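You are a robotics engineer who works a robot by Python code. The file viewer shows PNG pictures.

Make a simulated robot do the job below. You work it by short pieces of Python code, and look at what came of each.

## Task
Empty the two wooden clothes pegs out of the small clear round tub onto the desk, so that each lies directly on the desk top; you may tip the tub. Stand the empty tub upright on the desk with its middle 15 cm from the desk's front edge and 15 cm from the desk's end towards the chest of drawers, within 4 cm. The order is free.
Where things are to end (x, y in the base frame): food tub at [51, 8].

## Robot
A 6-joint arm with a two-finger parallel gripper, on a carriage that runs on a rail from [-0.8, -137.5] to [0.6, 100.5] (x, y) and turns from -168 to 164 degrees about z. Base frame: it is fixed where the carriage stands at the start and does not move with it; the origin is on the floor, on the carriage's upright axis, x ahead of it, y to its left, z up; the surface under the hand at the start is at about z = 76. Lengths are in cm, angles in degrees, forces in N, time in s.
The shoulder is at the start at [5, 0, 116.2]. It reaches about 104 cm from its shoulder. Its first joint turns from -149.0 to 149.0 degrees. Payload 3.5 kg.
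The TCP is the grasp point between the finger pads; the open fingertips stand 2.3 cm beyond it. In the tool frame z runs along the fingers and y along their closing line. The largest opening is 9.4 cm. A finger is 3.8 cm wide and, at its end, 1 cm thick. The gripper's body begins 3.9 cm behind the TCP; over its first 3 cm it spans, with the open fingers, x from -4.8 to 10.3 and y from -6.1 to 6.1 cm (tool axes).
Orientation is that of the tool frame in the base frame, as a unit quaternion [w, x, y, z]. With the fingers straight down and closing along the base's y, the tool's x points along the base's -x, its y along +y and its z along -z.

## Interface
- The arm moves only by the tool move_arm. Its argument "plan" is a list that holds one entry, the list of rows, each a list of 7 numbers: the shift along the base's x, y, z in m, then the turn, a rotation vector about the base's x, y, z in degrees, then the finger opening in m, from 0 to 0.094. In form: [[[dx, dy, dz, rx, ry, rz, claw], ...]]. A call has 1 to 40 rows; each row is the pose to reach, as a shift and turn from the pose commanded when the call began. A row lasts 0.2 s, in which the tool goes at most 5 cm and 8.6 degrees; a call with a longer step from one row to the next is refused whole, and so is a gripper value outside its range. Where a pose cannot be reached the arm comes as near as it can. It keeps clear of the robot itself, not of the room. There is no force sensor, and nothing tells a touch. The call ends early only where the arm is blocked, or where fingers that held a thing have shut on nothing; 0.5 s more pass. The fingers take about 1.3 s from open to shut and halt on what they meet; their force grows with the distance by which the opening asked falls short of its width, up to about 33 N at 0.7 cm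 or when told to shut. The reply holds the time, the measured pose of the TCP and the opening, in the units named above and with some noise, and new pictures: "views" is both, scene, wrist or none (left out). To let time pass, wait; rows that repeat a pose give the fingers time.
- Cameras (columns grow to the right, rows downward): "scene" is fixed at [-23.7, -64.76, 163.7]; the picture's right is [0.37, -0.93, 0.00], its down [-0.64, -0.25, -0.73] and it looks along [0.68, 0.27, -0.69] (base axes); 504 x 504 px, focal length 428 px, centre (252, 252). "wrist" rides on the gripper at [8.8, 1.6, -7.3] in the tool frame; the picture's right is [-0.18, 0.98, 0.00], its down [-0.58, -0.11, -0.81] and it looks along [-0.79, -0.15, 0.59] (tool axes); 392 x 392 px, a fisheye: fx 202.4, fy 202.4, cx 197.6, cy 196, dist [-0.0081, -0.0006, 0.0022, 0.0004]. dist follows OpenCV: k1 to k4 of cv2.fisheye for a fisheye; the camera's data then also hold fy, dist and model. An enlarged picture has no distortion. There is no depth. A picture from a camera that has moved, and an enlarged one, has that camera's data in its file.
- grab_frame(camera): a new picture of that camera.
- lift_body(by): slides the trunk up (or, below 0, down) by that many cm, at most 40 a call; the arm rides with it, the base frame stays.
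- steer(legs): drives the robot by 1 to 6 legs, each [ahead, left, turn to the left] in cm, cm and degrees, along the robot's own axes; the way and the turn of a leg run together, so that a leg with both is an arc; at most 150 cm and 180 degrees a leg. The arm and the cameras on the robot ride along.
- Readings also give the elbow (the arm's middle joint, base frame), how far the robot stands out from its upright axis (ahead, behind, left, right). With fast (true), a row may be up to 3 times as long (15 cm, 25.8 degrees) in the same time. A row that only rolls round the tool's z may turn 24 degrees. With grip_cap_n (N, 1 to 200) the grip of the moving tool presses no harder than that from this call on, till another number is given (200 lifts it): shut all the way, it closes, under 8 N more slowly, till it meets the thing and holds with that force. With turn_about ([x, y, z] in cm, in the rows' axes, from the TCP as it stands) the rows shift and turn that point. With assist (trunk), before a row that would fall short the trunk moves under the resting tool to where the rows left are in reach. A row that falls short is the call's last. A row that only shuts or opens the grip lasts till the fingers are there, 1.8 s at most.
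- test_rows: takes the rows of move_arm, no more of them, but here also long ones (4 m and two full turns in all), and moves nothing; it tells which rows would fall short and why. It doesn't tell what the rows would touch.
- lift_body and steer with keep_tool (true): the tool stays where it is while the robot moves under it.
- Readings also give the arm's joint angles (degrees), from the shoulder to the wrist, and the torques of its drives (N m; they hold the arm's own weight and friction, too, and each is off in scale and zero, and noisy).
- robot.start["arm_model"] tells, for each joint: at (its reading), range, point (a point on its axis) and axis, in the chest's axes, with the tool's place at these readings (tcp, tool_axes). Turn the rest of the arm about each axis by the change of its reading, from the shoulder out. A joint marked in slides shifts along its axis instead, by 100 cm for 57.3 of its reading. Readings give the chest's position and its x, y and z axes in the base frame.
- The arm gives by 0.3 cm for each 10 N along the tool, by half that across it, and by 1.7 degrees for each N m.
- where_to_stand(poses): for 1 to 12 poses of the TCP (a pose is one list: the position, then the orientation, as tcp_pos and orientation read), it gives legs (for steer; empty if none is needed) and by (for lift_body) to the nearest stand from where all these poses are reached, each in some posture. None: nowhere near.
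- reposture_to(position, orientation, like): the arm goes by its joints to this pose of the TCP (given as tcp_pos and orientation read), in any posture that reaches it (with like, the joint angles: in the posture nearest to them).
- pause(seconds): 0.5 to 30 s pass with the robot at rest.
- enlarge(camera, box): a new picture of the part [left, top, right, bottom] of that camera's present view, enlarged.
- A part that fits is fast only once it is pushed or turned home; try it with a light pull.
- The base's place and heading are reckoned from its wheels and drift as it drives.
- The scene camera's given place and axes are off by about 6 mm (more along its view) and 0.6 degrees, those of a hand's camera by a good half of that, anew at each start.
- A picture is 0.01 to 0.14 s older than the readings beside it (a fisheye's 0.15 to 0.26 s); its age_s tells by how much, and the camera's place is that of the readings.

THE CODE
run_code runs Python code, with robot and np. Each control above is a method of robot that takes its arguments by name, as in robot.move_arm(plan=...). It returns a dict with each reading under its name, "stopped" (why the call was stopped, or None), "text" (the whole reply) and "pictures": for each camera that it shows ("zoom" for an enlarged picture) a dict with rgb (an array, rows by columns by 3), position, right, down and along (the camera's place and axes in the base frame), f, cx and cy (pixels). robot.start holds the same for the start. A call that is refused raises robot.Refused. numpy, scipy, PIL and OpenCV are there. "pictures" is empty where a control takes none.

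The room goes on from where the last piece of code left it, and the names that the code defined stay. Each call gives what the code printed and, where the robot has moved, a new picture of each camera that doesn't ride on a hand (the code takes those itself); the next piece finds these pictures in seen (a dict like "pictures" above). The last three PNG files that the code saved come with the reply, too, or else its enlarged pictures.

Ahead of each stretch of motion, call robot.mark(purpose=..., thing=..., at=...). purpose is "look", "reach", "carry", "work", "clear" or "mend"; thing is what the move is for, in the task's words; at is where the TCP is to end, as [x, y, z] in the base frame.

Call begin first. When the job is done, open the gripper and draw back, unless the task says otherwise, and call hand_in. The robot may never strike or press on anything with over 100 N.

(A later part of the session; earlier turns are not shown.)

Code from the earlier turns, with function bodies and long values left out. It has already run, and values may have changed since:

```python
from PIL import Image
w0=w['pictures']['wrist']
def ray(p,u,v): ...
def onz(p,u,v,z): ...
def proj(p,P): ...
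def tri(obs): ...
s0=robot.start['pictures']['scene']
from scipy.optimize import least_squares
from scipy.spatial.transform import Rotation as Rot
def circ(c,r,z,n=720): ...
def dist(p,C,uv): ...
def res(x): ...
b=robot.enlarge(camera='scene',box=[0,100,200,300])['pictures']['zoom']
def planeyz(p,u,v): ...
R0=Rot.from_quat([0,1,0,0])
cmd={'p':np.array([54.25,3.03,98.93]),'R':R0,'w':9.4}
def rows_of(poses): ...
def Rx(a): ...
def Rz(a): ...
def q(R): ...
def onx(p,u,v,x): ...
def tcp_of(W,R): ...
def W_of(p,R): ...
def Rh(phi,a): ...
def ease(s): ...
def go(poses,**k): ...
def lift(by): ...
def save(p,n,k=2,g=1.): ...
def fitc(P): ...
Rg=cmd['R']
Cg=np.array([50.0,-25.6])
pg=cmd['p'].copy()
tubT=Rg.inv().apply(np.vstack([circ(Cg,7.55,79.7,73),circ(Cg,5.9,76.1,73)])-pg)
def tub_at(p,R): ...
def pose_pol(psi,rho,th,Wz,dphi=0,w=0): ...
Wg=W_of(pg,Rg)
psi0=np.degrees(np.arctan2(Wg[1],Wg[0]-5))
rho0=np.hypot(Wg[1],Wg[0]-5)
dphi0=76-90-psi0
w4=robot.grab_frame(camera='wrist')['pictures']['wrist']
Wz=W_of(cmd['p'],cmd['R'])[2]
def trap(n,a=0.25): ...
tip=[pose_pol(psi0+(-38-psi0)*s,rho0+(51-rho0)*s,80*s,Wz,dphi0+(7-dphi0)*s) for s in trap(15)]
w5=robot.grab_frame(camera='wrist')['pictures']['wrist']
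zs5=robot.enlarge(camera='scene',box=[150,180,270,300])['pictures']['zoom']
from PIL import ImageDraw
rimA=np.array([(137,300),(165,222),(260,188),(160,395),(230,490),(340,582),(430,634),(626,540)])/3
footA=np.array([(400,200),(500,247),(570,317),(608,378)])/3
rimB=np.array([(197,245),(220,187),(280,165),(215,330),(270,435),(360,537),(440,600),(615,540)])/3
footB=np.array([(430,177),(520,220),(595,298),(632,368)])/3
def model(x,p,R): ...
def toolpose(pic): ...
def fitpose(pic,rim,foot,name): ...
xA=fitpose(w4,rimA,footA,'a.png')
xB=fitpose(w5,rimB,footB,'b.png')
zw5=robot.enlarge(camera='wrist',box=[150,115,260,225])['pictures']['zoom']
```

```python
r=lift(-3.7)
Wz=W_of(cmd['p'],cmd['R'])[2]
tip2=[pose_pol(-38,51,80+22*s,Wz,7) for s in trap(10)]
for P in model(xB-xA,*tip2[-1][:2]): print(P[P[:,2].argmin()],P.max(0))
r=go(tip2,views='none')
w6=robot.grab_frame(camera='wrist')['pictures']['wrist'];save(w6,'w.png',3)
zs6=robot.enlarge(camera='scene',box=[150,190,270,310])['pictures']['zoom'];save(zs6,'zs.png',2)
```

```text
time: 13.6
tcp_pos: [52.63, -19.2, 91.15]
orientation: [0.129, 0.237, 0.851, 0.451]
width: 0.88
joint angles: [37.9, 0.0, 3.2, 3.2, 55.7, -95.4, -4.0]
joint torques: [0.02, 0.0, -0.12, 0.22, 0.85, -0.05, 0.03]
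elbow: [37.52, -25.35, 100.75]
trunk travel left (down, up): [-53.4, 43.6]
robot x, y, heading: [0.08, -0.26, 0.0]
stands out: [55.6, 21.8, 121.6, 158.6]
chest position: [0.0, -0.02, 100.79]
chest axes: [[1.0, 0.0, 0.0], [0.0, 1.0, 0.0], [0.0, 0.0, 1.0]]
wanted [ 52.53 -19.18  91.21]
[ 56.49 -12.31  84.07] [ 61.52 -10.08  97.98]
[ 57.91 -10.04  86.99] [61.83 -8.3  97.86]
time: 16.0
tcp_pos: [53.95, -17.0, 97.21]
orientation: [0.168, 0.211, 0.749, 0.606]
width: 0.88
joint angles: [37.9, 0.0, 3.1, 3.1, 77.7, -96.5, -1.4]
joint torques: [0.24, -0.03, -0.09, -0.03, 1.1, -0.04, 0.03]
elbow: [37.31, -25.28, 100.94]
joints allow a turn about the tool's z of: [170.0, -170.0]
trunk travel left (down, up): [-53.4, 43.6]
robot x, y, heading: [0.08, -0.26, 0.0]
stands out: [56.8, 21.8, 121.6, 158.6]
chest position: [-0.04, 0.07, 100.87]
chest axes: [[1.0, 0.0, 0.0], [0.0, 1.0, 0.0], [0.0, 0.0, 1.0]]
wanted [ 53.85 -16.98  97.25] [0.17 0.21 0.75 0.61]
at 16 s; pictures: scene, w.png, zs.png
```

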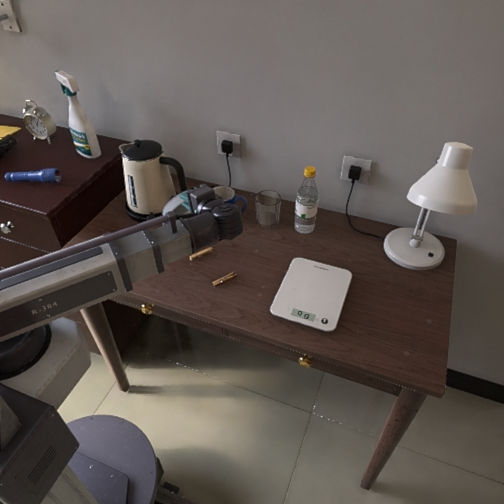

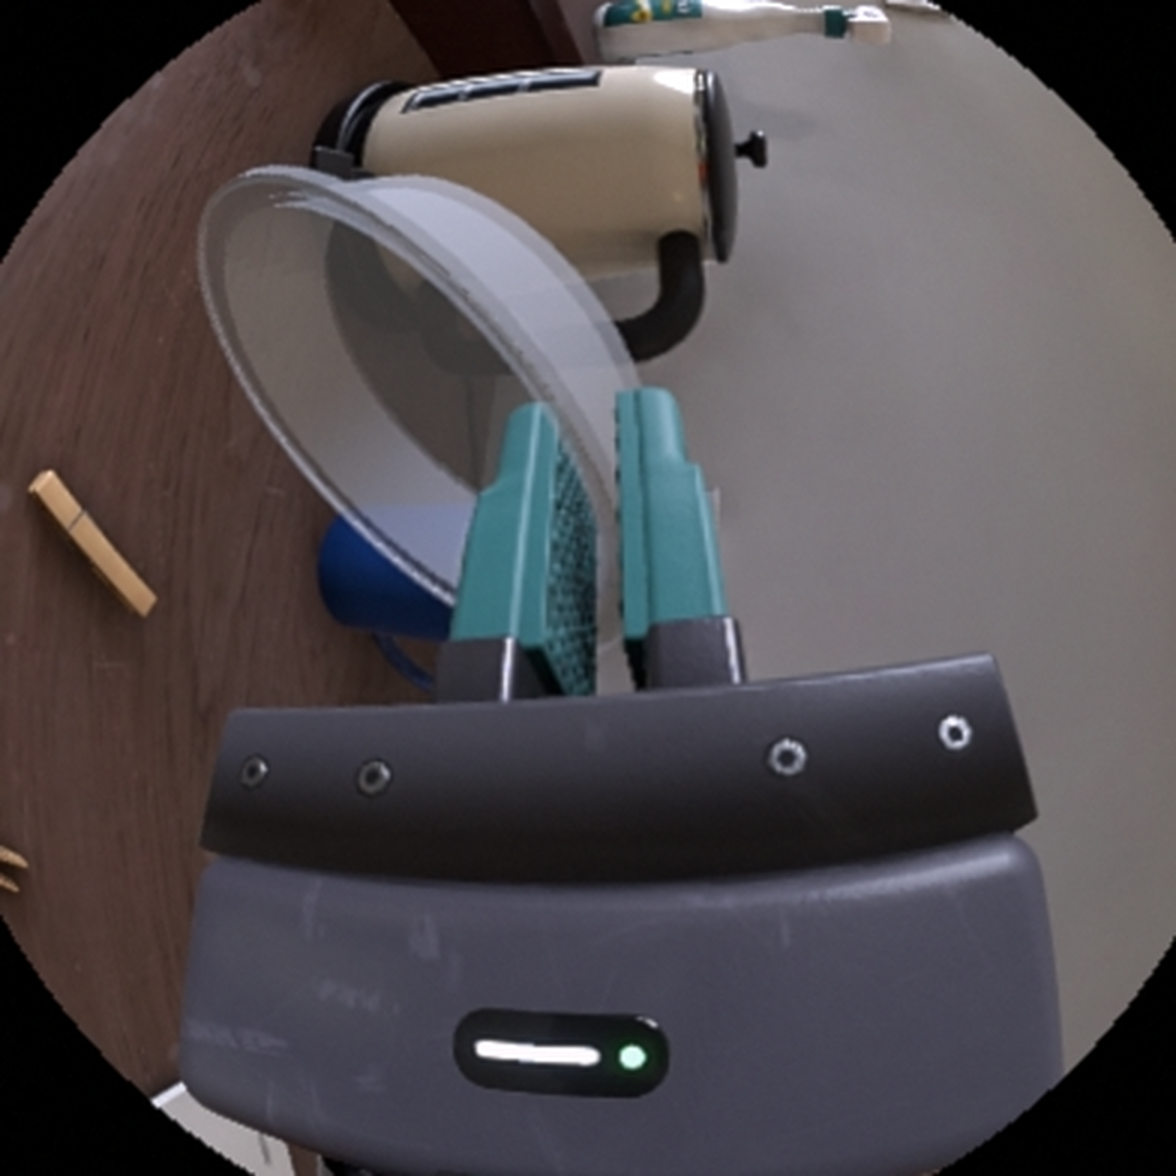

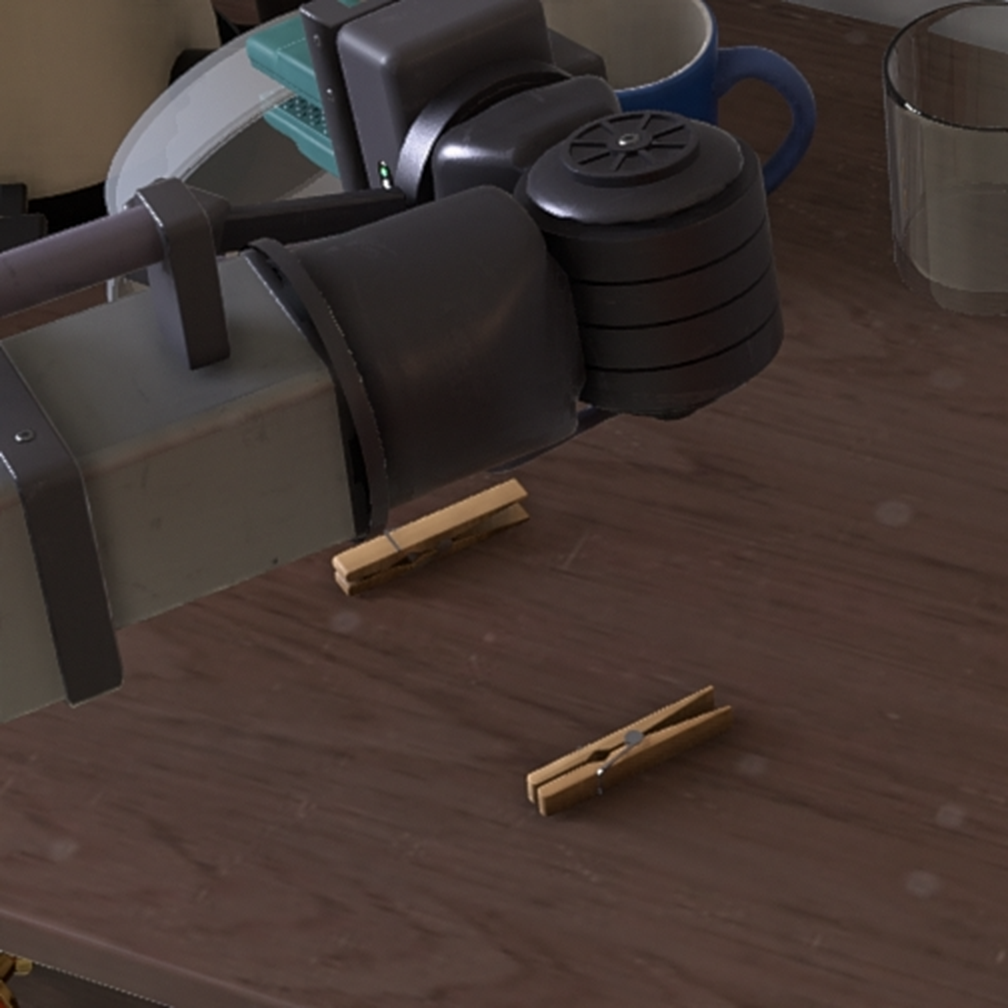

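```python
print('switch',tri([(w0,608/3,328/3),(w5,590/3,92/3),(b,761/2,598/2)]),'corner',tri([(w0,615/3,301/3),(b,741/2,587/2),(w5,579/3,63/3)]))
peg2=onz(zs6,215,268,76.8);print('peg2',peg2)
dx=xB-xA
def pose_c(c,th,Wz,dphi):
    f=least_squares(lambda v:model(dx,*pose_pol(v[0],v[1],th,Wz,dphi)[:2])[0][:-1].mean(0)[:2]-c,[0,50])
    return pose_pol(*f.x,th,Wz,dphi),f.x
Wz2=W_of(cmd['p'],cmd['R'])[2]+6.3
c0=model(dx,cmd['p'],cmd['R'])[0][:-1].mean(0)[:2];c1=np.array([50.2,8.4]);cm=np.array([46.5,-4.])
carry=[]
for s in trap(21,0.22):
    c=(1-s)**2*c0+2*s*(1-s)*cm+s*s*c1
    ps,v=pose_c(c,102-111*s,Wz2,7-9*s);carry.append(ps)
    T=np.vstack(model(dx,*ps[:2]))
    print(v,ps[0],'low',T[T[:,2].argmin()],'sw %.1f kettle %.1f'%(np.linalg.norm(T-[60,3,80.5],axis=1).min(),np.linalg.norm(T[:,:2]-[71,8],axis=1).min()-9))
print(W_of(*carry[-1][:2]))
print(robot.test_rows(plan=[rows_of([(p-[0,0,6.3],R,w) for p,R,w in carry])])['text'])
```

```text
switch (array([60.09,  2.5 , 80.52]), [np.float64(0.42942906739038234), np.float64(0.032123906297162795), np.float64(0.4191373661321528)]) corner (array([58.51,  2.96, 81.35]), [np.float64(0.6950670685216174), np.float64(1.2071574268506748), np.float64(0.6536541801342386)])
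peg2 [ 55.61 -16.99  76.8 ]
[-37.8   50.86] [ 53.79 -16.77 103.34] low [ 56.33 -12.24  90.09] sw 17.9 kettle 13.3
[-37.17  50.44] [ 53.6  -16.14 102.7 ] low [ 55.85 -12.03  89.26] sw 17.2 kettle 13.3
[-36.    49.78] [ 53.31 -15.08 101.64] low [ 55.06 -11.69  87.93] sw 16.0 kettle 13.2
[-34.12  48.96] [ 52.94 -13.57 100.21] low [ 53.96 -11.2   86.21] sw 14.6 kettle 13.1
[-31.34  48.05] [ 52.52 -11.61  98.47] low [ 52.75 -10.65  84.27] sw 13.3 kettle 12.8
[-27.98  47.26] [52.1  -9.53 96.78] low [ 51.63 -10.1   82.56] sw 12.3 kettle 12.0
[-24.19  46.59] [51.7  -7.4  95.23] low [50.7  -9.57 81.2 ] sw 11.5 kettle 10.9
[-20.01  46.02] [51.28 -5.25 93.85] low [49.96 -9.06 80.2 ] sw 10.3 kettle 10.0
[-15.49  45.54] [50.84 -3.09 92.65] low [49.39 -8.51 79.57] sw 8.9 kettle 9.3
[-10.7   45.11] [50.36 -0.94 91.66] low [49.73 -4.04 79.01] sw 7.5 kettle 8.7
[-5.71 44.73] [49.85  1.17 90.88] low [49.37 -3.44 78.7 ] sw 6.4 kettle 8.3
[-0.59 44.39] [49.31  3.22 90.33] low [49.18 -2.82 78.78] sw 5.8 kettle 7.6
[ 4.58 44.08] [48.78  5.18 90.01] low [49.26 -2.17 79.25] sw 5.7 kettle 6.9
[ 9.72 43.83] [48.26  7.04 89.93] low [49.49 -1.45 80.12] sw 5.8 kettle 6.4
[14.74 43.63] [47.8   8.79 90.1 ] low [49.92 -0.65 81.36] sw 6.0 kettle 5.9
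[19.57 43.52] [47.44 10.43 90.5 ] low [50.52  0.25 82.97] sw 6.5 kettle 5.4
[23.92 43.51] [47.2 11.9 91.1] low [51.11  1.17 84.82] sw 7.3 kettle 5.0
[27.14 43.6 ] [47.11 13.   91.72] low [51.58  1.94 86.49] sw 8.3 kettle 4.7
[29.3  43.72] [47.11 13.76 92.24] low [51.59  2.4  87.78] sw 9.2 kettle 4.4
[30.54 43.81] [47.13 14.2  92.59] low [51.04  2.59 88.59] sw 9.8 kettle 4.3
[30.94 43.85] [47.14 14.35 92.7 ] low [50.48  2.65 88.86] sw 10.0 kettle 4.3
[ 42.61  22.54 107.13]
every row is in reach
at 16 s; pictures: scene
```

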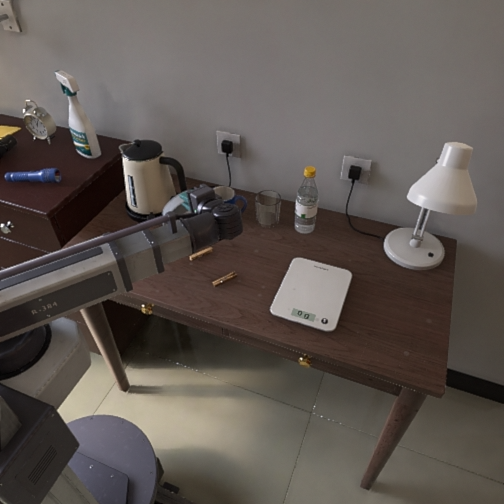

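```python
up=5.6;Wz2=W_of(cmd['p'],cmd['R'])[2]+up;c1=np.array([50.6,8.2])
carry=[pose_c((1-s)**2*c0+2*s*(1-s)*cm+s*s*c1,102-111.5*s,Wz2,7-9*s)[0] for s in trap(21,0.22)]
steps=[(B[1]*A[1].inv()).magnitude()*57.3 for A,B in zip(carry,carry[1:])];print(max(steps));assert max(steps)<8.5
robot.mark(purpose='carry',thing='empty tub',at=[float(carry[-1][0][0]),float(carry[-1][0][1]),79.9])
r=lift(up)
r=go(carry,views='none')
w7=robot.grab_frame(camera='wrist')['pictures']['wrist'];save(w7,'w.png',3)
zs7=robot.enlarge(camera='scene',box=[0,120,180,300])['pictures']['zoom'];save(zs7,'zs.png',2,0.7)
```

```text
8.212459602462292
time: 17.2
tcp_pos: [53.93, -16.81, 102.82]
orientation: [0.169, 0.21, 0.749, 0.606]
width: 0.89
joint angles: [37.9, 0.0, 3.1, 3.1, 77.8, -96.5, -1.4]
joint torques: [0.15, 0.0, -0.12, -0.13, 1.15, -0.04, 0.04]
elbow: [37.22, -25.32, 106.38]
trunk travel left (down, up): [-59.0, 38.0]
robot x, y, heading: [0.08, -0.26, 0.0]
stands out: [56.8, 21.9, 121.6, 158.6]
chest position: [-0.01, 0.12, 106.43]
chest axes: [[1.0, 0.0, 0.0], [0.0, 1.0, 0.0], [0.0, 0.0, 1.0]]
wanted [ 53.85 -16.98 102.85]
time: 21.7
tcp_pos: [47.72, 14.22, 92.13]
orientation: [0.072, -0.236, 0.929, -0.277]
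width: 0.89
joint angles: [-30.5, 0.0, 1.2, 1.2, -33.3, -90.9, 1.8]
joint torques: [-0.41, 0.03, -0.1, 0.05, -0.69, 0.0, 0.03]
elbow: [34.54, 17.68, 106.4]
joints allow a turn about the tool's z of: [170.0, -170.0]
trunk travel left (down, up): [-59.0, 38.0]
robot x, y, heading: [0.08, -0.26, 0.0]
stands out: [51.3, 21.9, 121.6, 158.6]
chest position: [-0.01, 0.12, 106.43]
chest axes: [[1.0, 0.0, 0.0], [0.0, 1.0, 0.0], [0.0, 0.0, 1.0]]
wanted [47.58 14.16 92.09] [ 0.07 -0.24  0.93 -0.28]
at 22 s; pictures: scene, w.png, zs.png
```

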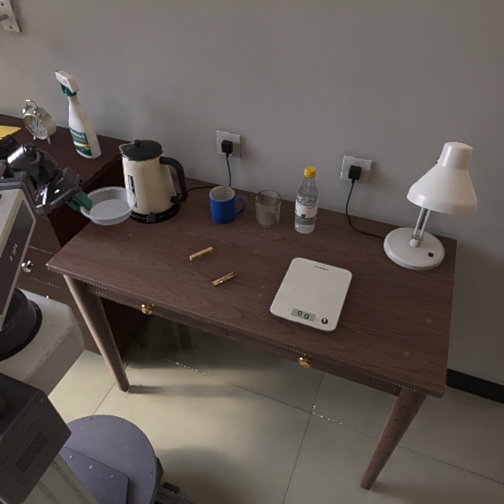

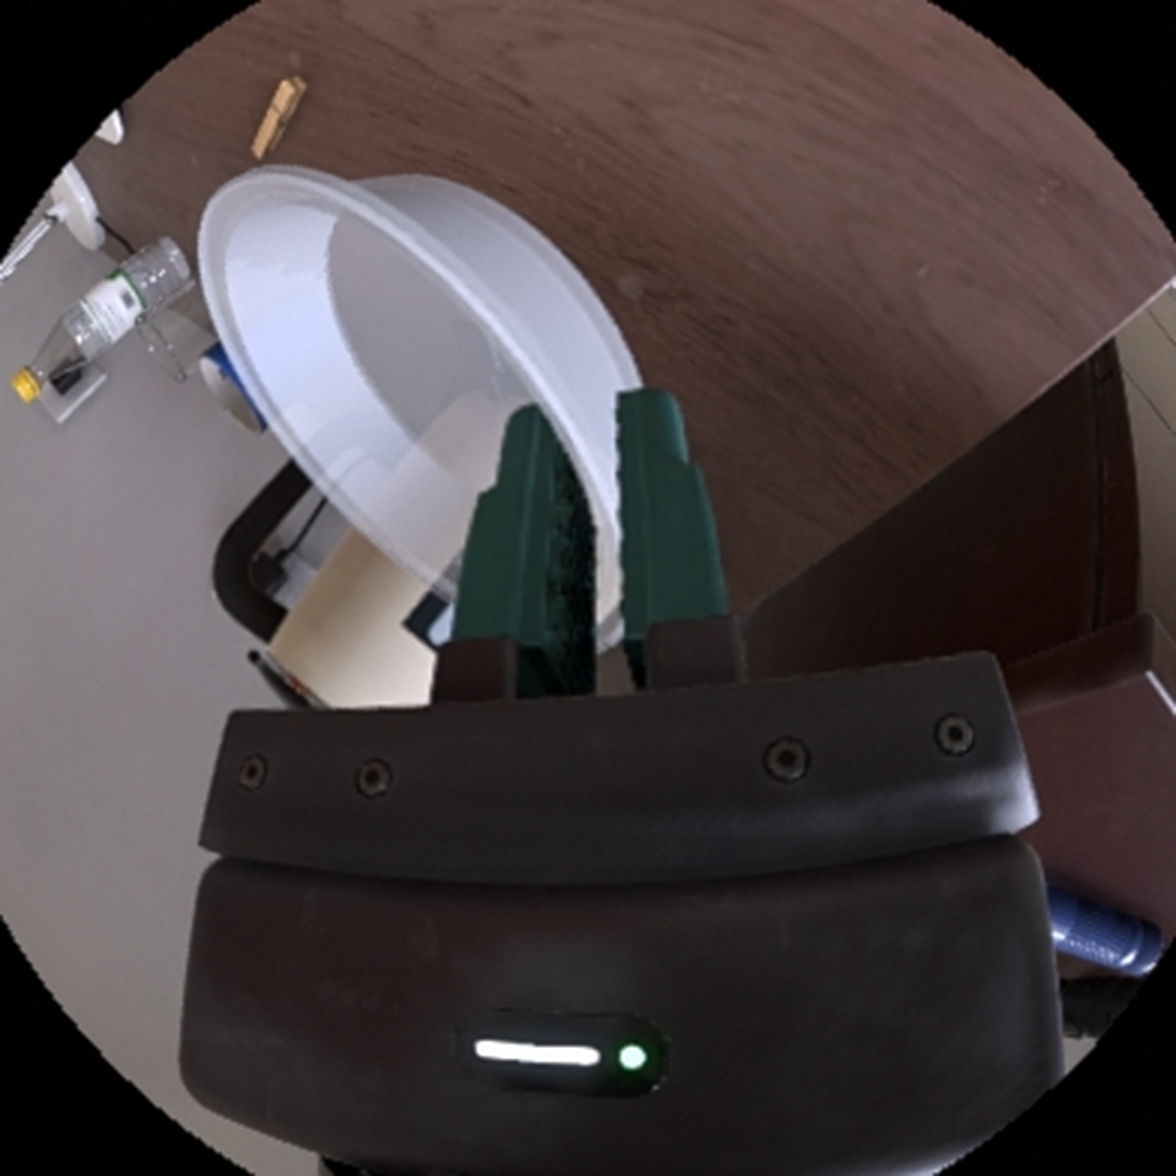

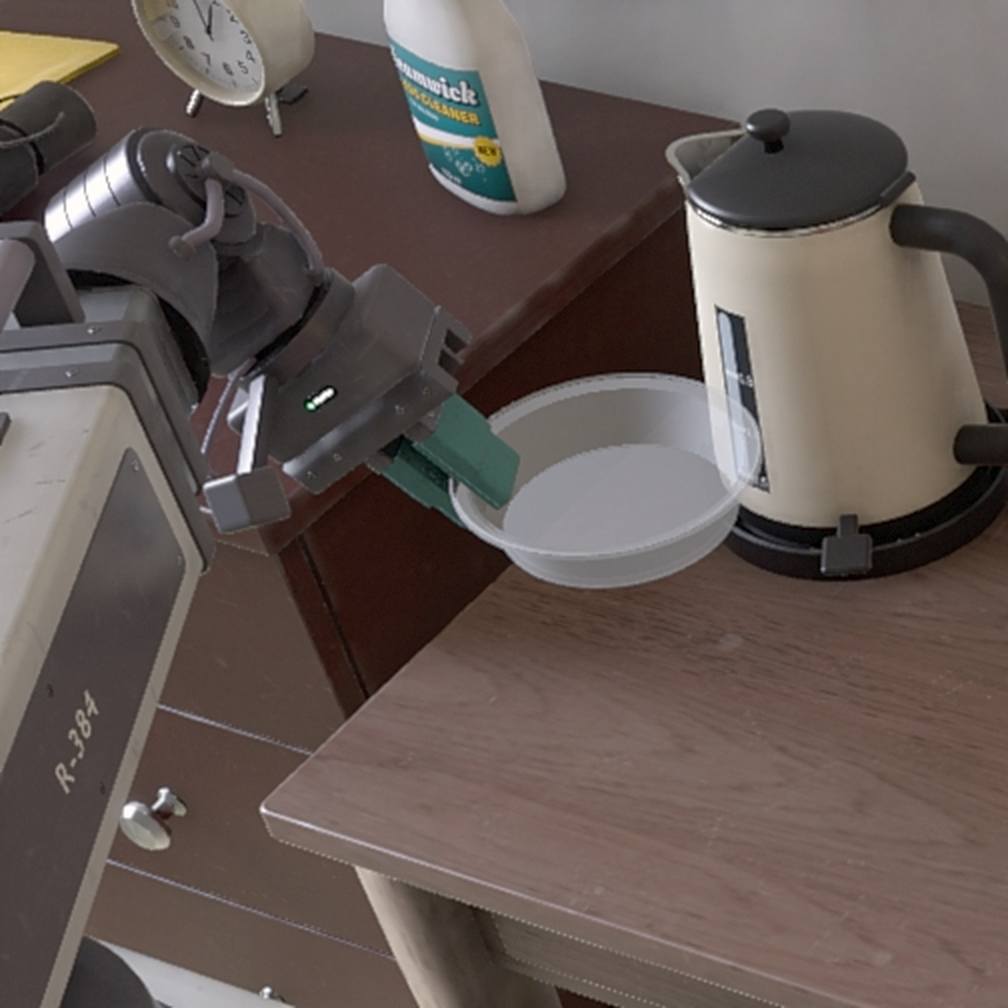

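```python
A,B=model(dx,cmd['p'],cmd['R']);print(B[:-1].mean(0),B[:,2].min(),B[:,2].max())
print('chest top slab underside corner',tri([(w7,1150/3,614/3),(zs7,272/2,555/2)]),'top',tri([(w7,1150/3,672/3),(b,235/2,578/2)]))
print('desk corner',tri([(w7,1172/3,283/3),(zs7,262/2,809/2)]))
im=Image.fromarray(zs7['rgb']).resize((1008,1008),Image.LANCZOS);d=ImageDraw.Draw(im)
for P in (A,B):
    for u in 2*proj(zs7,P[::10]): d.ellipse([u[0]-1.5,u[1]-1.5,u[0]+1.5,u[1]+1.5],fill='red')
    for u in 2*proj(zs7,P[::10]-[0,0,12.2]): d.ellipse([u[0]-1.5,u[1]-1.5,u[0]+1.5,u[1]+1.5],fill='yellow')
im.save('a.png')
```

```text
[50.61  8.31 88.52] 88.34212040136745 88.6916365377373
chest top slab underside corner (array([43.88, 25.57, 86.08]), [np.float64(0.2535423449395117), np.float64(0.25354234493952815)]) top (array([42.65, 23.78, 89.26]), [np.float64(0.25853676470391346), np.float64(0.2585367647039482)])
desk corner (array([39.57, 26.47, 71.4 ]), [np.float64(1.2414840645778737), np.float64(1.2414840645778769)])
at 22 s; pictures: a.png
```

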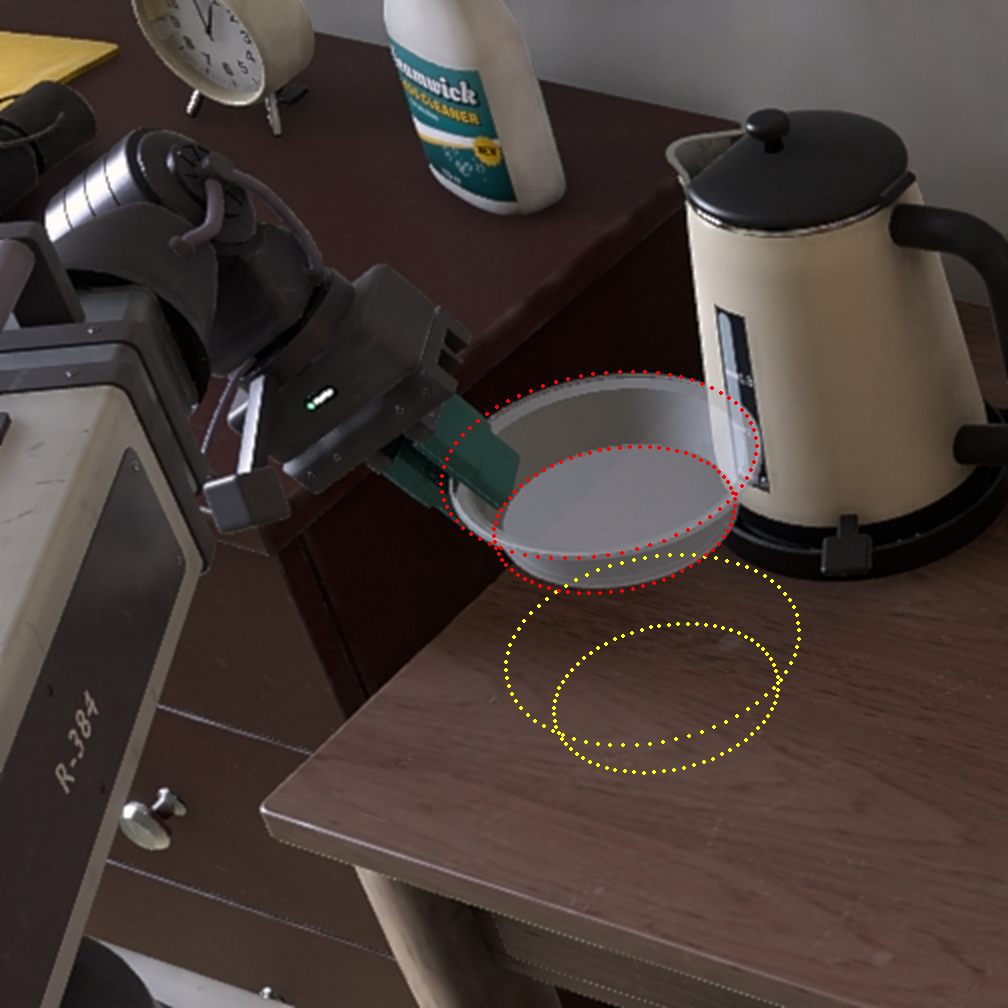

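```python
def crop(p,box,k,g=0.6):
    im=Image.fromarray((255*(p['rgb']/255.)**g).astype('uint8')).crop(box);return im.resize((im.width*k,im.height*k),Image.BICUBIC)
im=Image.new('RGB',(1200,660));im.paste(crop(w5,(120,0,320,55),6),(0,0));im.paste(crop(w6,(120,0,320,55),6),(0,330));im.save('a.png')
zs8=robot.enlarge(camera='scene',box=[0,135,100,235])['pictures']['zoom'];save(zs8,'zs.png',2,0.6)
save(w7,'w.png',3,0.5)
print(w5['position'],w6['position'],w7['position'])
print('flashlight end',tri([(w7,1150/3,950/3),(s0,58,175)]))
```

```text
[ 42.39 -19.02 100.26] [ 42.94 -18.14 100.38] [37.41 14.67 97.13]
flashlight end (array([43.28, 19.3 , 98.32]), [np.float64(4.341730101675222), np.float64(4.341730101675221)])
at 22 s; pictures: a.png, zs.png, w.png
```

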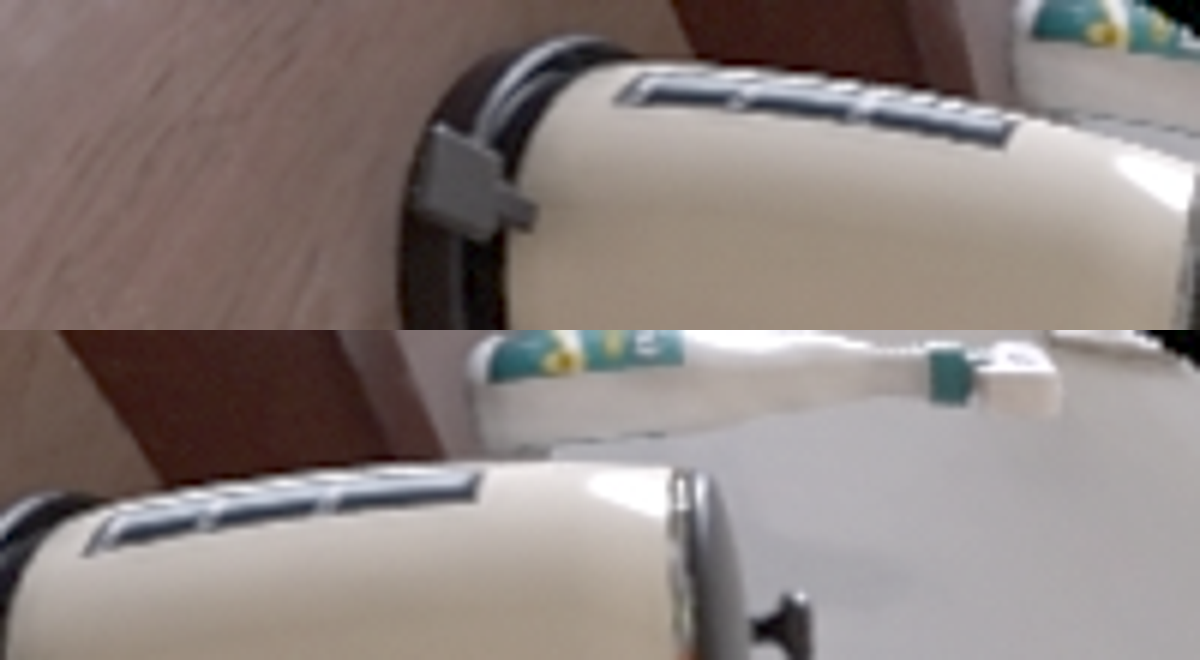

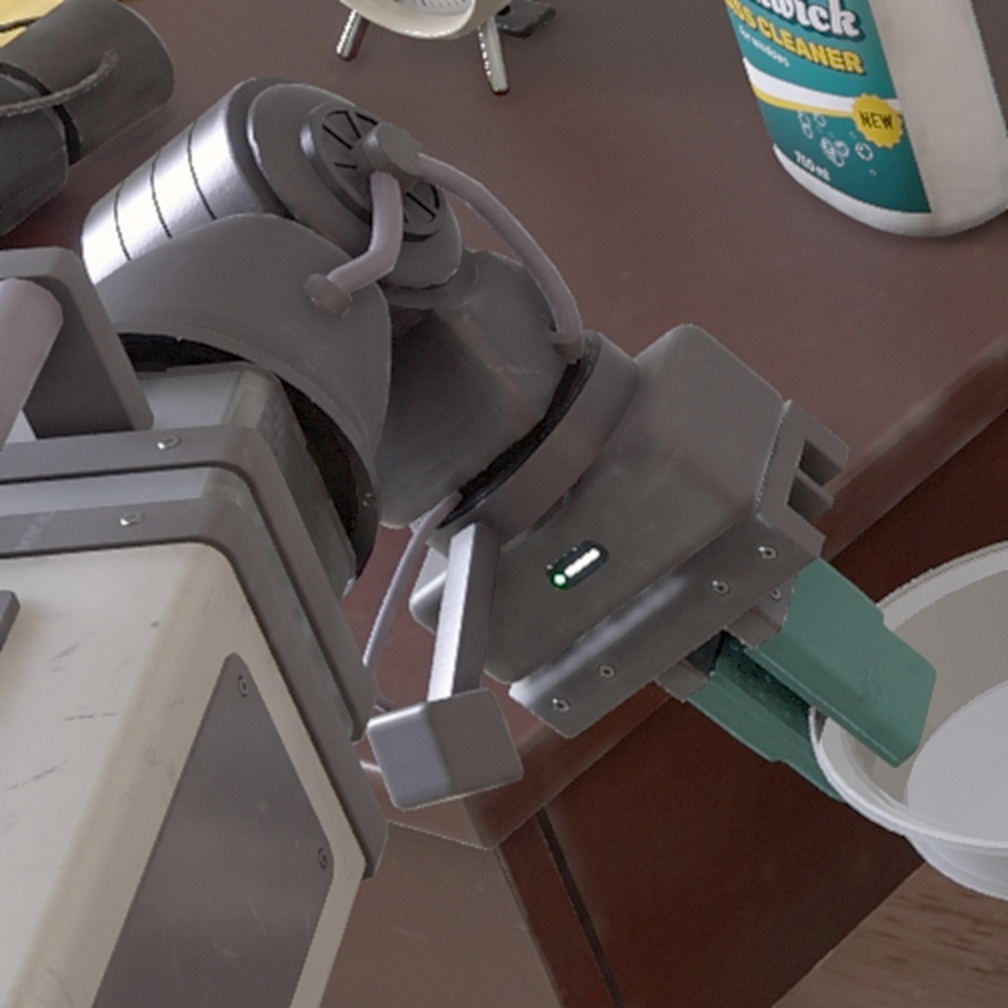

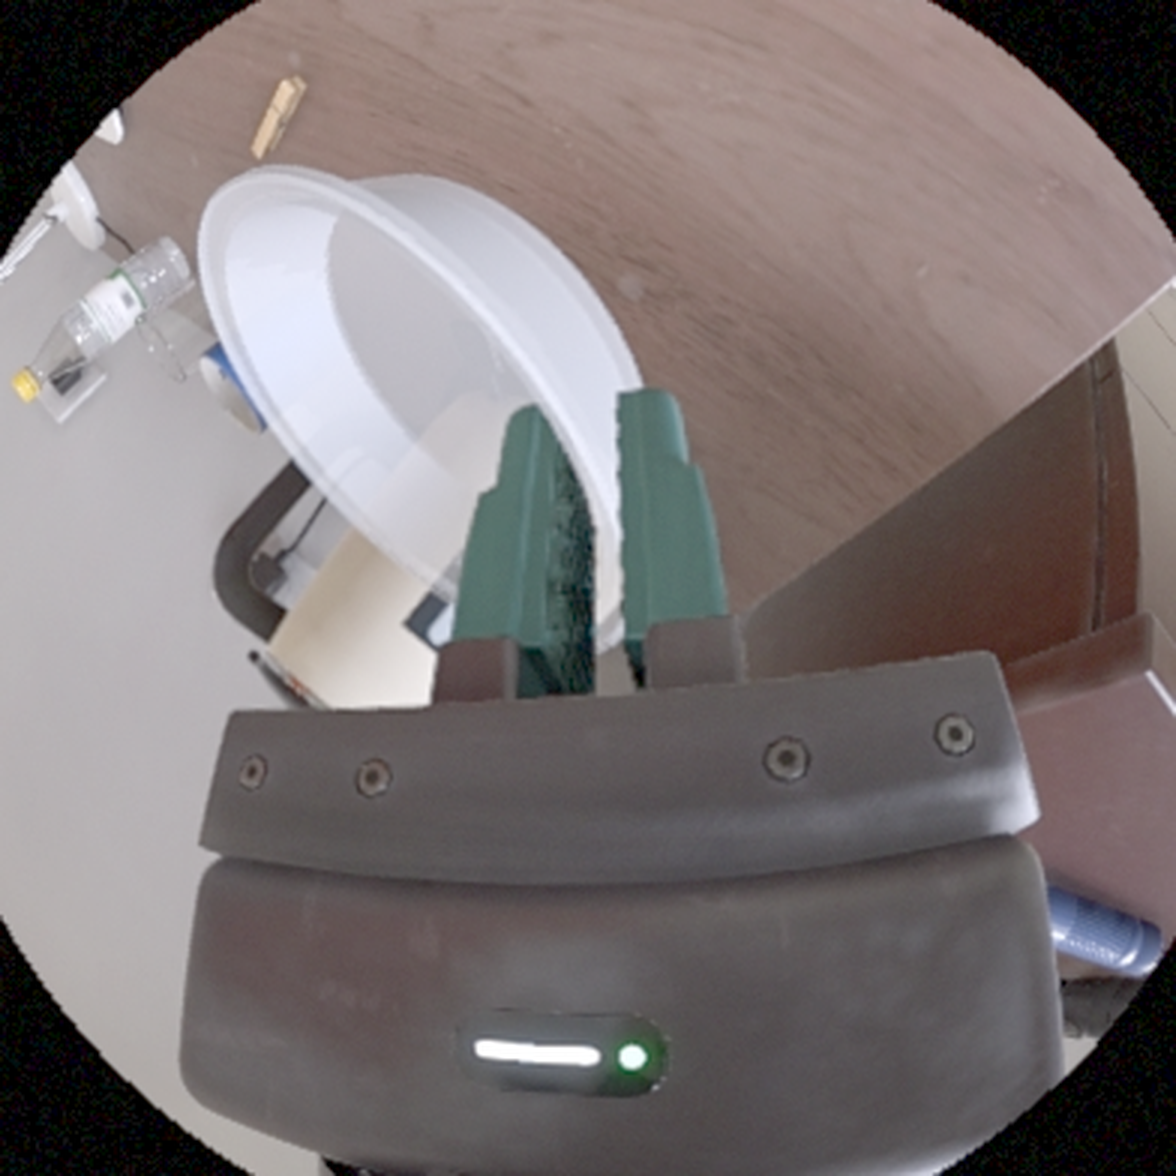

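```python
obs={'w5':(w5,120+955/6,40/6),'w6':(w6,120+415/6,(390-330)/6),'w0':(w0,1120/3,380/3),'w7':(w7,1150/3,672/3),'sc':(b,235/2,578/2)}
for k1 in ('w5','w6'):
    for k2 in ('w0','w7','sc'):
        n1,c1_=planeyz(*obs[k1]);n2,c2_=planeyz(*obs[k2]);yz=np.linalg.solve([n1,n2],[c1_,c2_]);print(k1,k2,yz,onz(*obs['w7'],yz[1]),onz(*obs['sc'],yz[1]))
# check on desk's end edge
n1,c1_=planeyz(w6,120+115/6,(408-330)/6);n2,c2_=planeyz(w7,900/3,505/3);print('desk end',np.linalg.solve([n1,n2],[c1_,c2_]))
W6=W_of(*tip2[-1][:2]);print('px per cm at wrist in zs6',2*zs6['f']/((W6-zs6['position'])@zs6['along']),2*proj(zs6,W6))
print(W_of(cmd['p'],cmd['R'])-[0,0,12.2])
```

```text
w5 w0 [27.7  86.31] [44.84 27.75 86.31] [45.07 26.87 86.31]
w5 w7 [27.78 86.29] [44.85 27.78 86.29] [45.09 26.9  86.29]
w5 sc [26.42 86.7 ] [44.58 27.29 86.7 ] [44.73 26.42 86.7 ]
w6 w0 [27.14 86.8 ] [44.5  27.16 86.8 ] [44.64 26.29 86.8 ]
w6 w7 [27.17 86.79] [44.51 27.17 86.79] [44.65 26.31 86.79]
w6 sc [25.83 87.2 ] [44.23 26.69 87.2 ] [44.29 25.83 87.2 ]
desk end [23.25 77.04]
px per cm at wrist in zs6 36.44484147321804 [[658.21 278.75]]
[43.03 22.5  94.23]
at 22 s; pictures: none, as the robot has not moved
```

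```python
r=lift(-12.25)
w8=robot.grab_frame(camera='wrist')['pictures']['wrist'];save(w8,'w.png',3,0.8)
zs8=robot.enlarge(camera='scene',box=[60,180,160,280])['pictures']['zoom'];save(zs8,'zs.png',2,0.8)
```

```text
time: 23.6
tcp_pos: [47.78, 14.23, 79.91]
orientation: [0.073, -0.235, 0.928, -0.28]
width: 0.89
joint angles: [-30.6, 0.0, 1.2, 1.2, -33.6, -91.0, 1.9]
joint torques: [0.38, 0.02, -0.1, -0.12, -0.57, 0.01, -0.02]
elbow: [34.69, 17.62, 94.58]
trunk travel left (down, up): [-46.7, 50.3]
robot x, y, heading: [0.08, -0.26, 0.0]
stands out: [51.3, 21.8, 121.6, 158.6]
chest position: [0.03, 0.05, 94.14]
chest axes: [[1.0, 0.0, 0.0], [0.0, 1.0, 0.0], [0.0, 0.0, 1.0]]
wanted [47.58 14.16 79.84]
at 24 s; pictures: scene, w.png, zs.png
```

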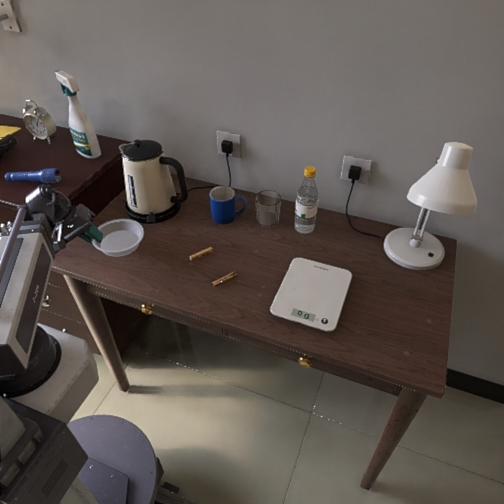

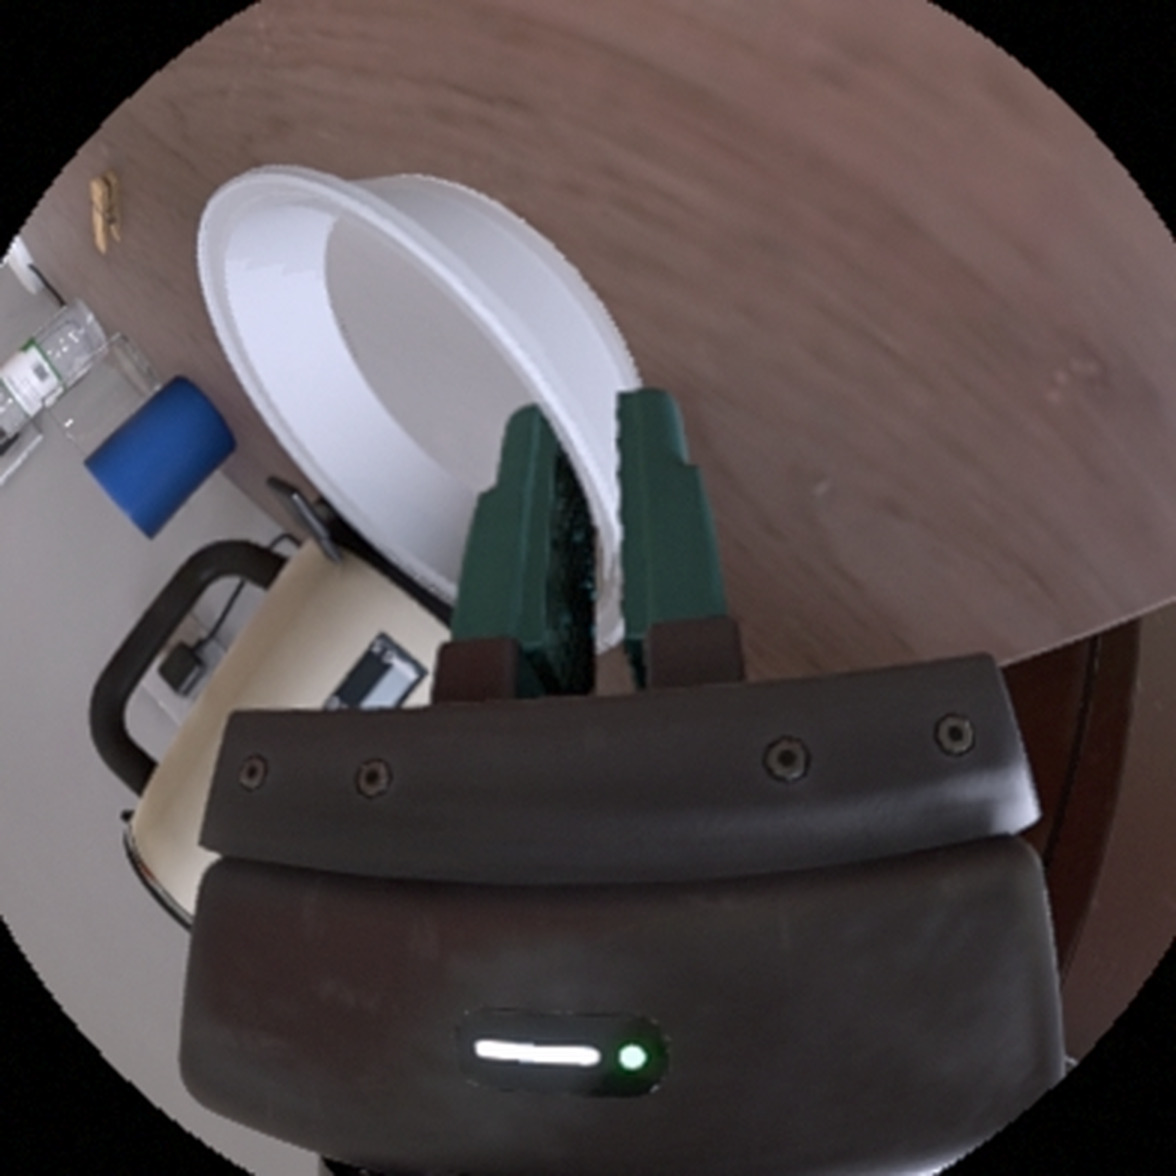

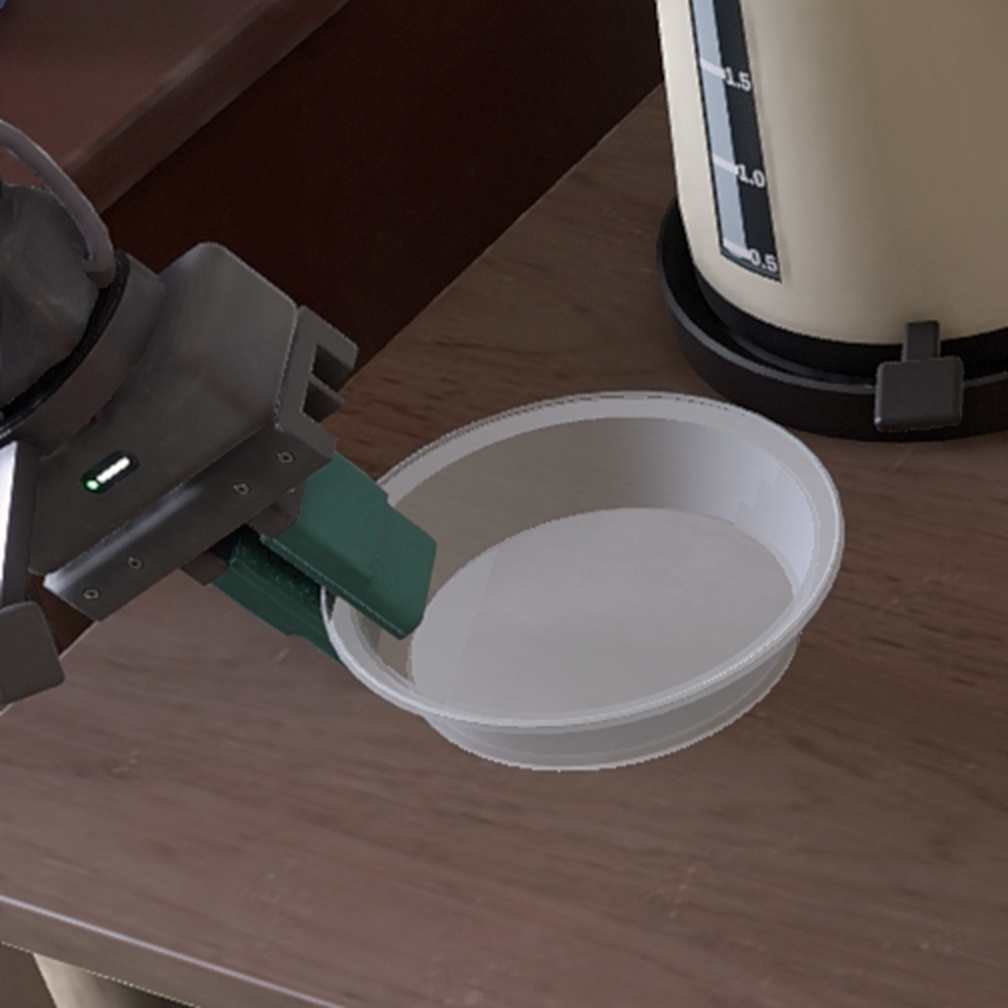

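```python
p=cmd['p'].copy();R=cmd['R'];ey=R.apply([0,1,0]);ey[2]=0;ey/=np.linalg.norm(ey);print(ey)
robot.mark(purpose='clear',thing='empty tub',at=[float(v) for v in p+1.25*ey+[0,0,16]])
r=go([(p,R,3.4),(p+0.65*ey,R,3.4),(p+1.25*ey,R,3.4)],views='none')
w9=robot.grab_frame(camera='wrist')['pictures']['wrist'];save(w9,'w.png',3,0.8)
zs9=robot.enlarge(camera='scene',box=[60,180,160,280])['pictures']['zoom'];save(zs9,'zs.png',2,0.8)
```

```text
[-0.48  0.88  0.  ]
time: 25.1
tcp_pos: [47.08, 15.3, 79.78]
orientation: [0.073, -0.235, 0.928, -0.28]
width: 3.39
joint angles: [-32.2, 0.0, 1.2, 1.2, -33.6, -91.8, 3.1]
joint torques: [-0.08, 0.01, -0.24, 0.07, -0.58, -0.04, 0.02]
elbow: [34.19, 18.31, 94.23]
joints allow a turn about the tool's z of: [170.0, -170.0]
trunk travel left (down, up): [-46.7, 50.3]
robot x, y, heading: [0.08, -0.26, 0.0]
stands out: [50.8, 21.9, 121.6, 158.6]
chest position: [-0.1, -0.03, 94.2]
chest axes: [[1.0, 0.0, 0.0], [0.0, 1.0, 0.0], [0.0, 0.0, 1.0]]
wanted [46.98 15.26 79.84] [ 0.07 -0.24  0.93 -0.28]
at 25 s; pictures: scene, w.png, zs.png
```

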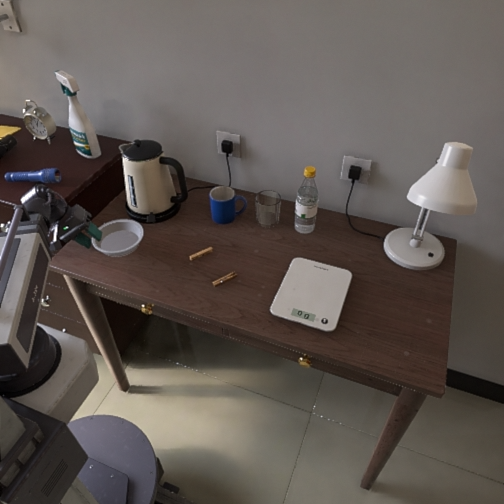

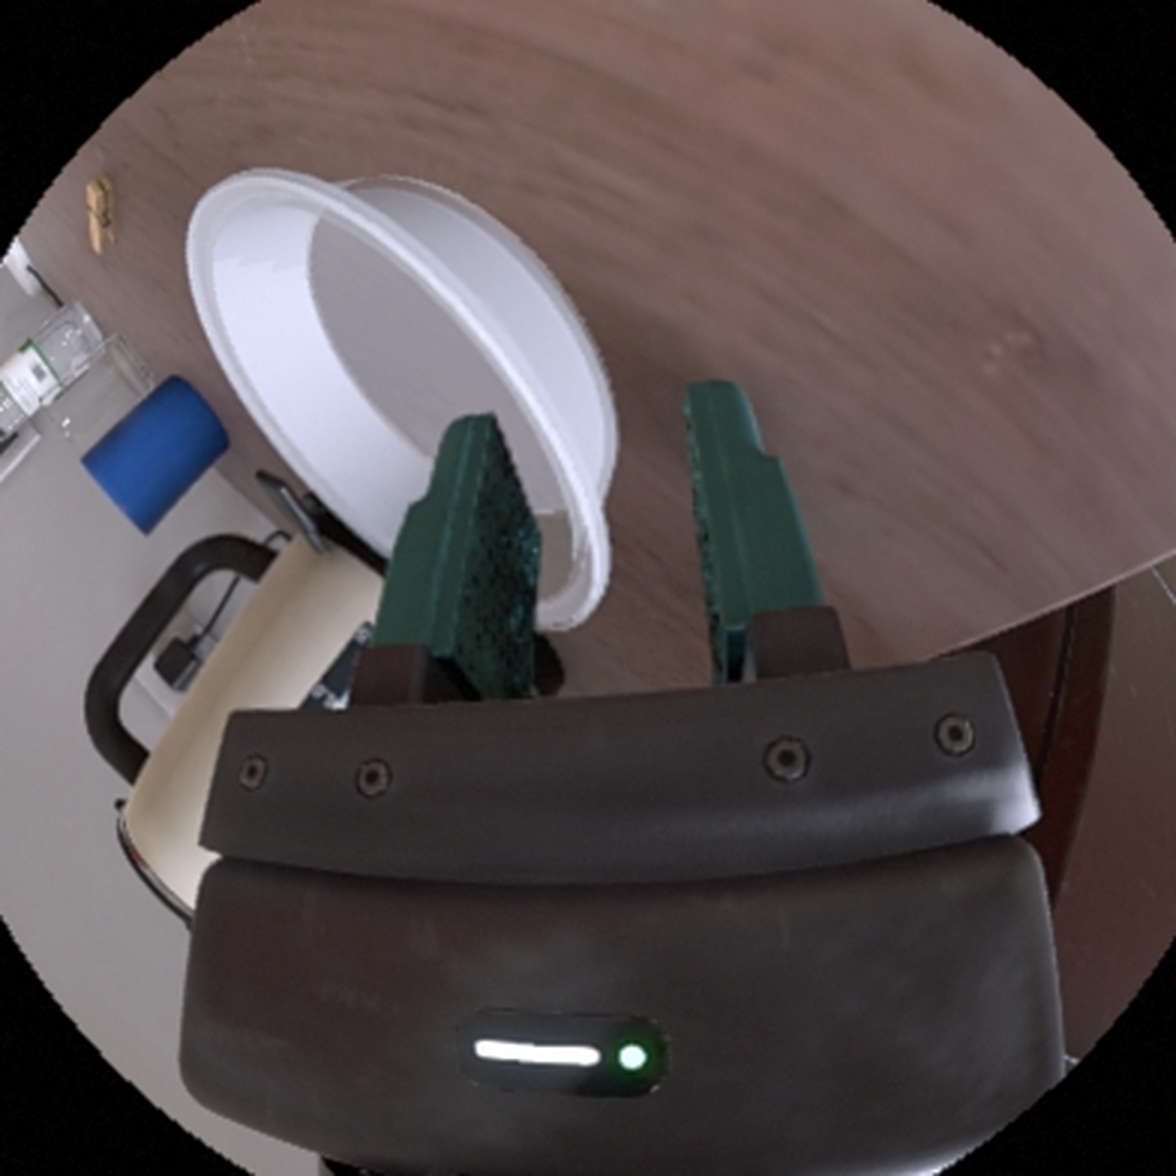

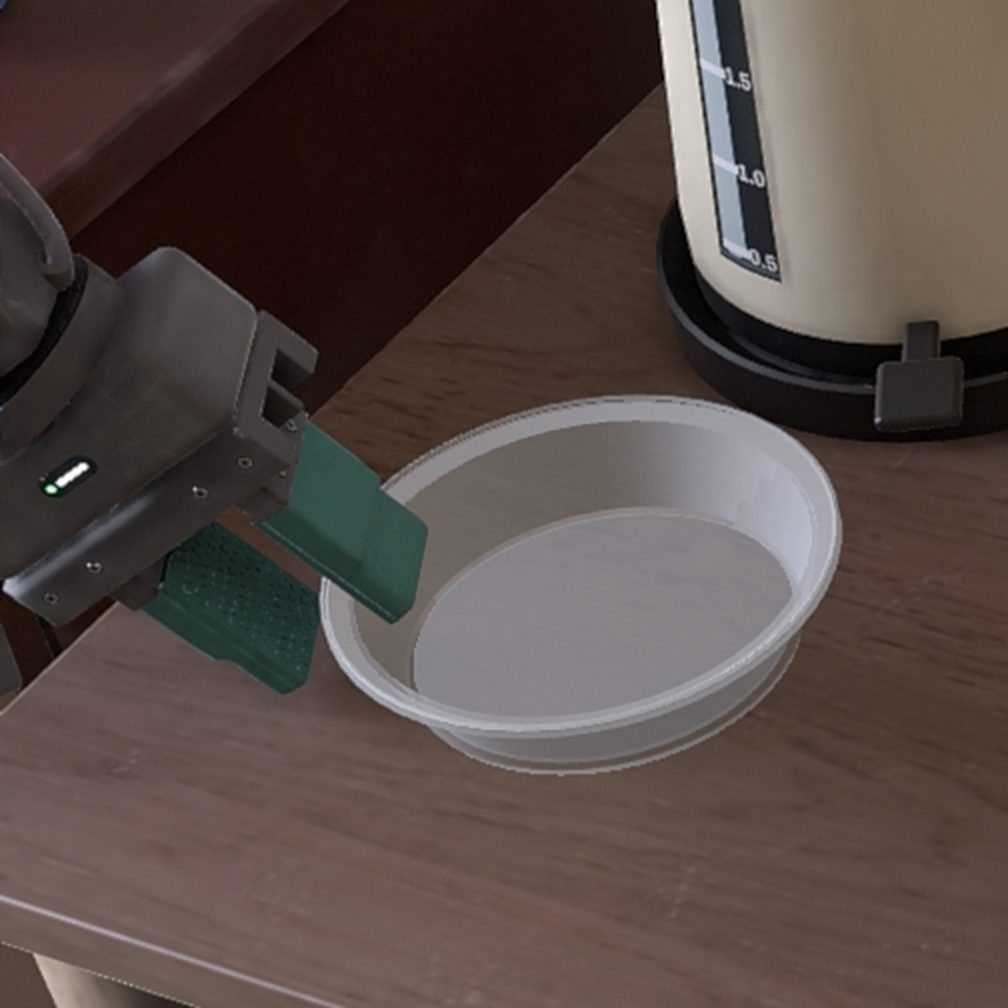

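```python
rimS=np.array([(320,605),(842,520),(630,394),(530,733),(450,437),(790,440),(380,697),(760,660)])/2
cS,rS=fitc(np.array([onz(zs9,*u,79.4) for u in rimS]));print('tub from scene',cS,rS)
tipo=cmd['p']+cmd['R'].apply([0,1.7,2.3]);gap=np.linalg.norm(tipo[:2]-[50.6,8.3])-7.55;print('gap',gap);assert gap>0.3
r=lift(17)
w10=robot.grab_frame(camera='wrist')['pictures']['wrist'];save(w10,'w.png',2,0.8)
zs10=robot.enlarge(camera='scene',box=[60,180,160,280])['pictures']['zoom'];save(zs10,'zs.png',2,0.8)
z3=robot.enlarge(camera='scene',box=[30,110,280,360])['pictures']['zoom'];save(z3,'z2.png',2)
```

```text
tub from scene [51.24  8.43] 7.600374051824997
gap 0.444581294858887
time: 27.4
tcp_pos: [47.06, 15.2, 96.9]
orientation: [0.073, -0.235, 0.928, -0.279]
width: 3.39
joint angles: [-32.2, 0.0, 1.2, 1.2, -33.5, -91.8, 3.1]
joint torques: [0.14, 0.01, -0.2, 0.0, -0.62, -0.02, 0.0]
elbow: [34.08, 18.51, 111.61]
trunk travel left (down, up): [-63.7, 33.3]
robot x, y, heading: [0.08, -0.26, 0.0]
stands out: [50.7, 21.9, 121.6, 158.6]
chest position: [0.08, -0.06, 111.15]
chest axes: [[1.0, 0.0, 0.0], [0.0, 1.0, 0.0], [0.0, 0.0, 1.0]]
wanted [46.98 15.26 96.84]
at 27 s; pictures: scene, w.png, zs.png, z2.png
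```

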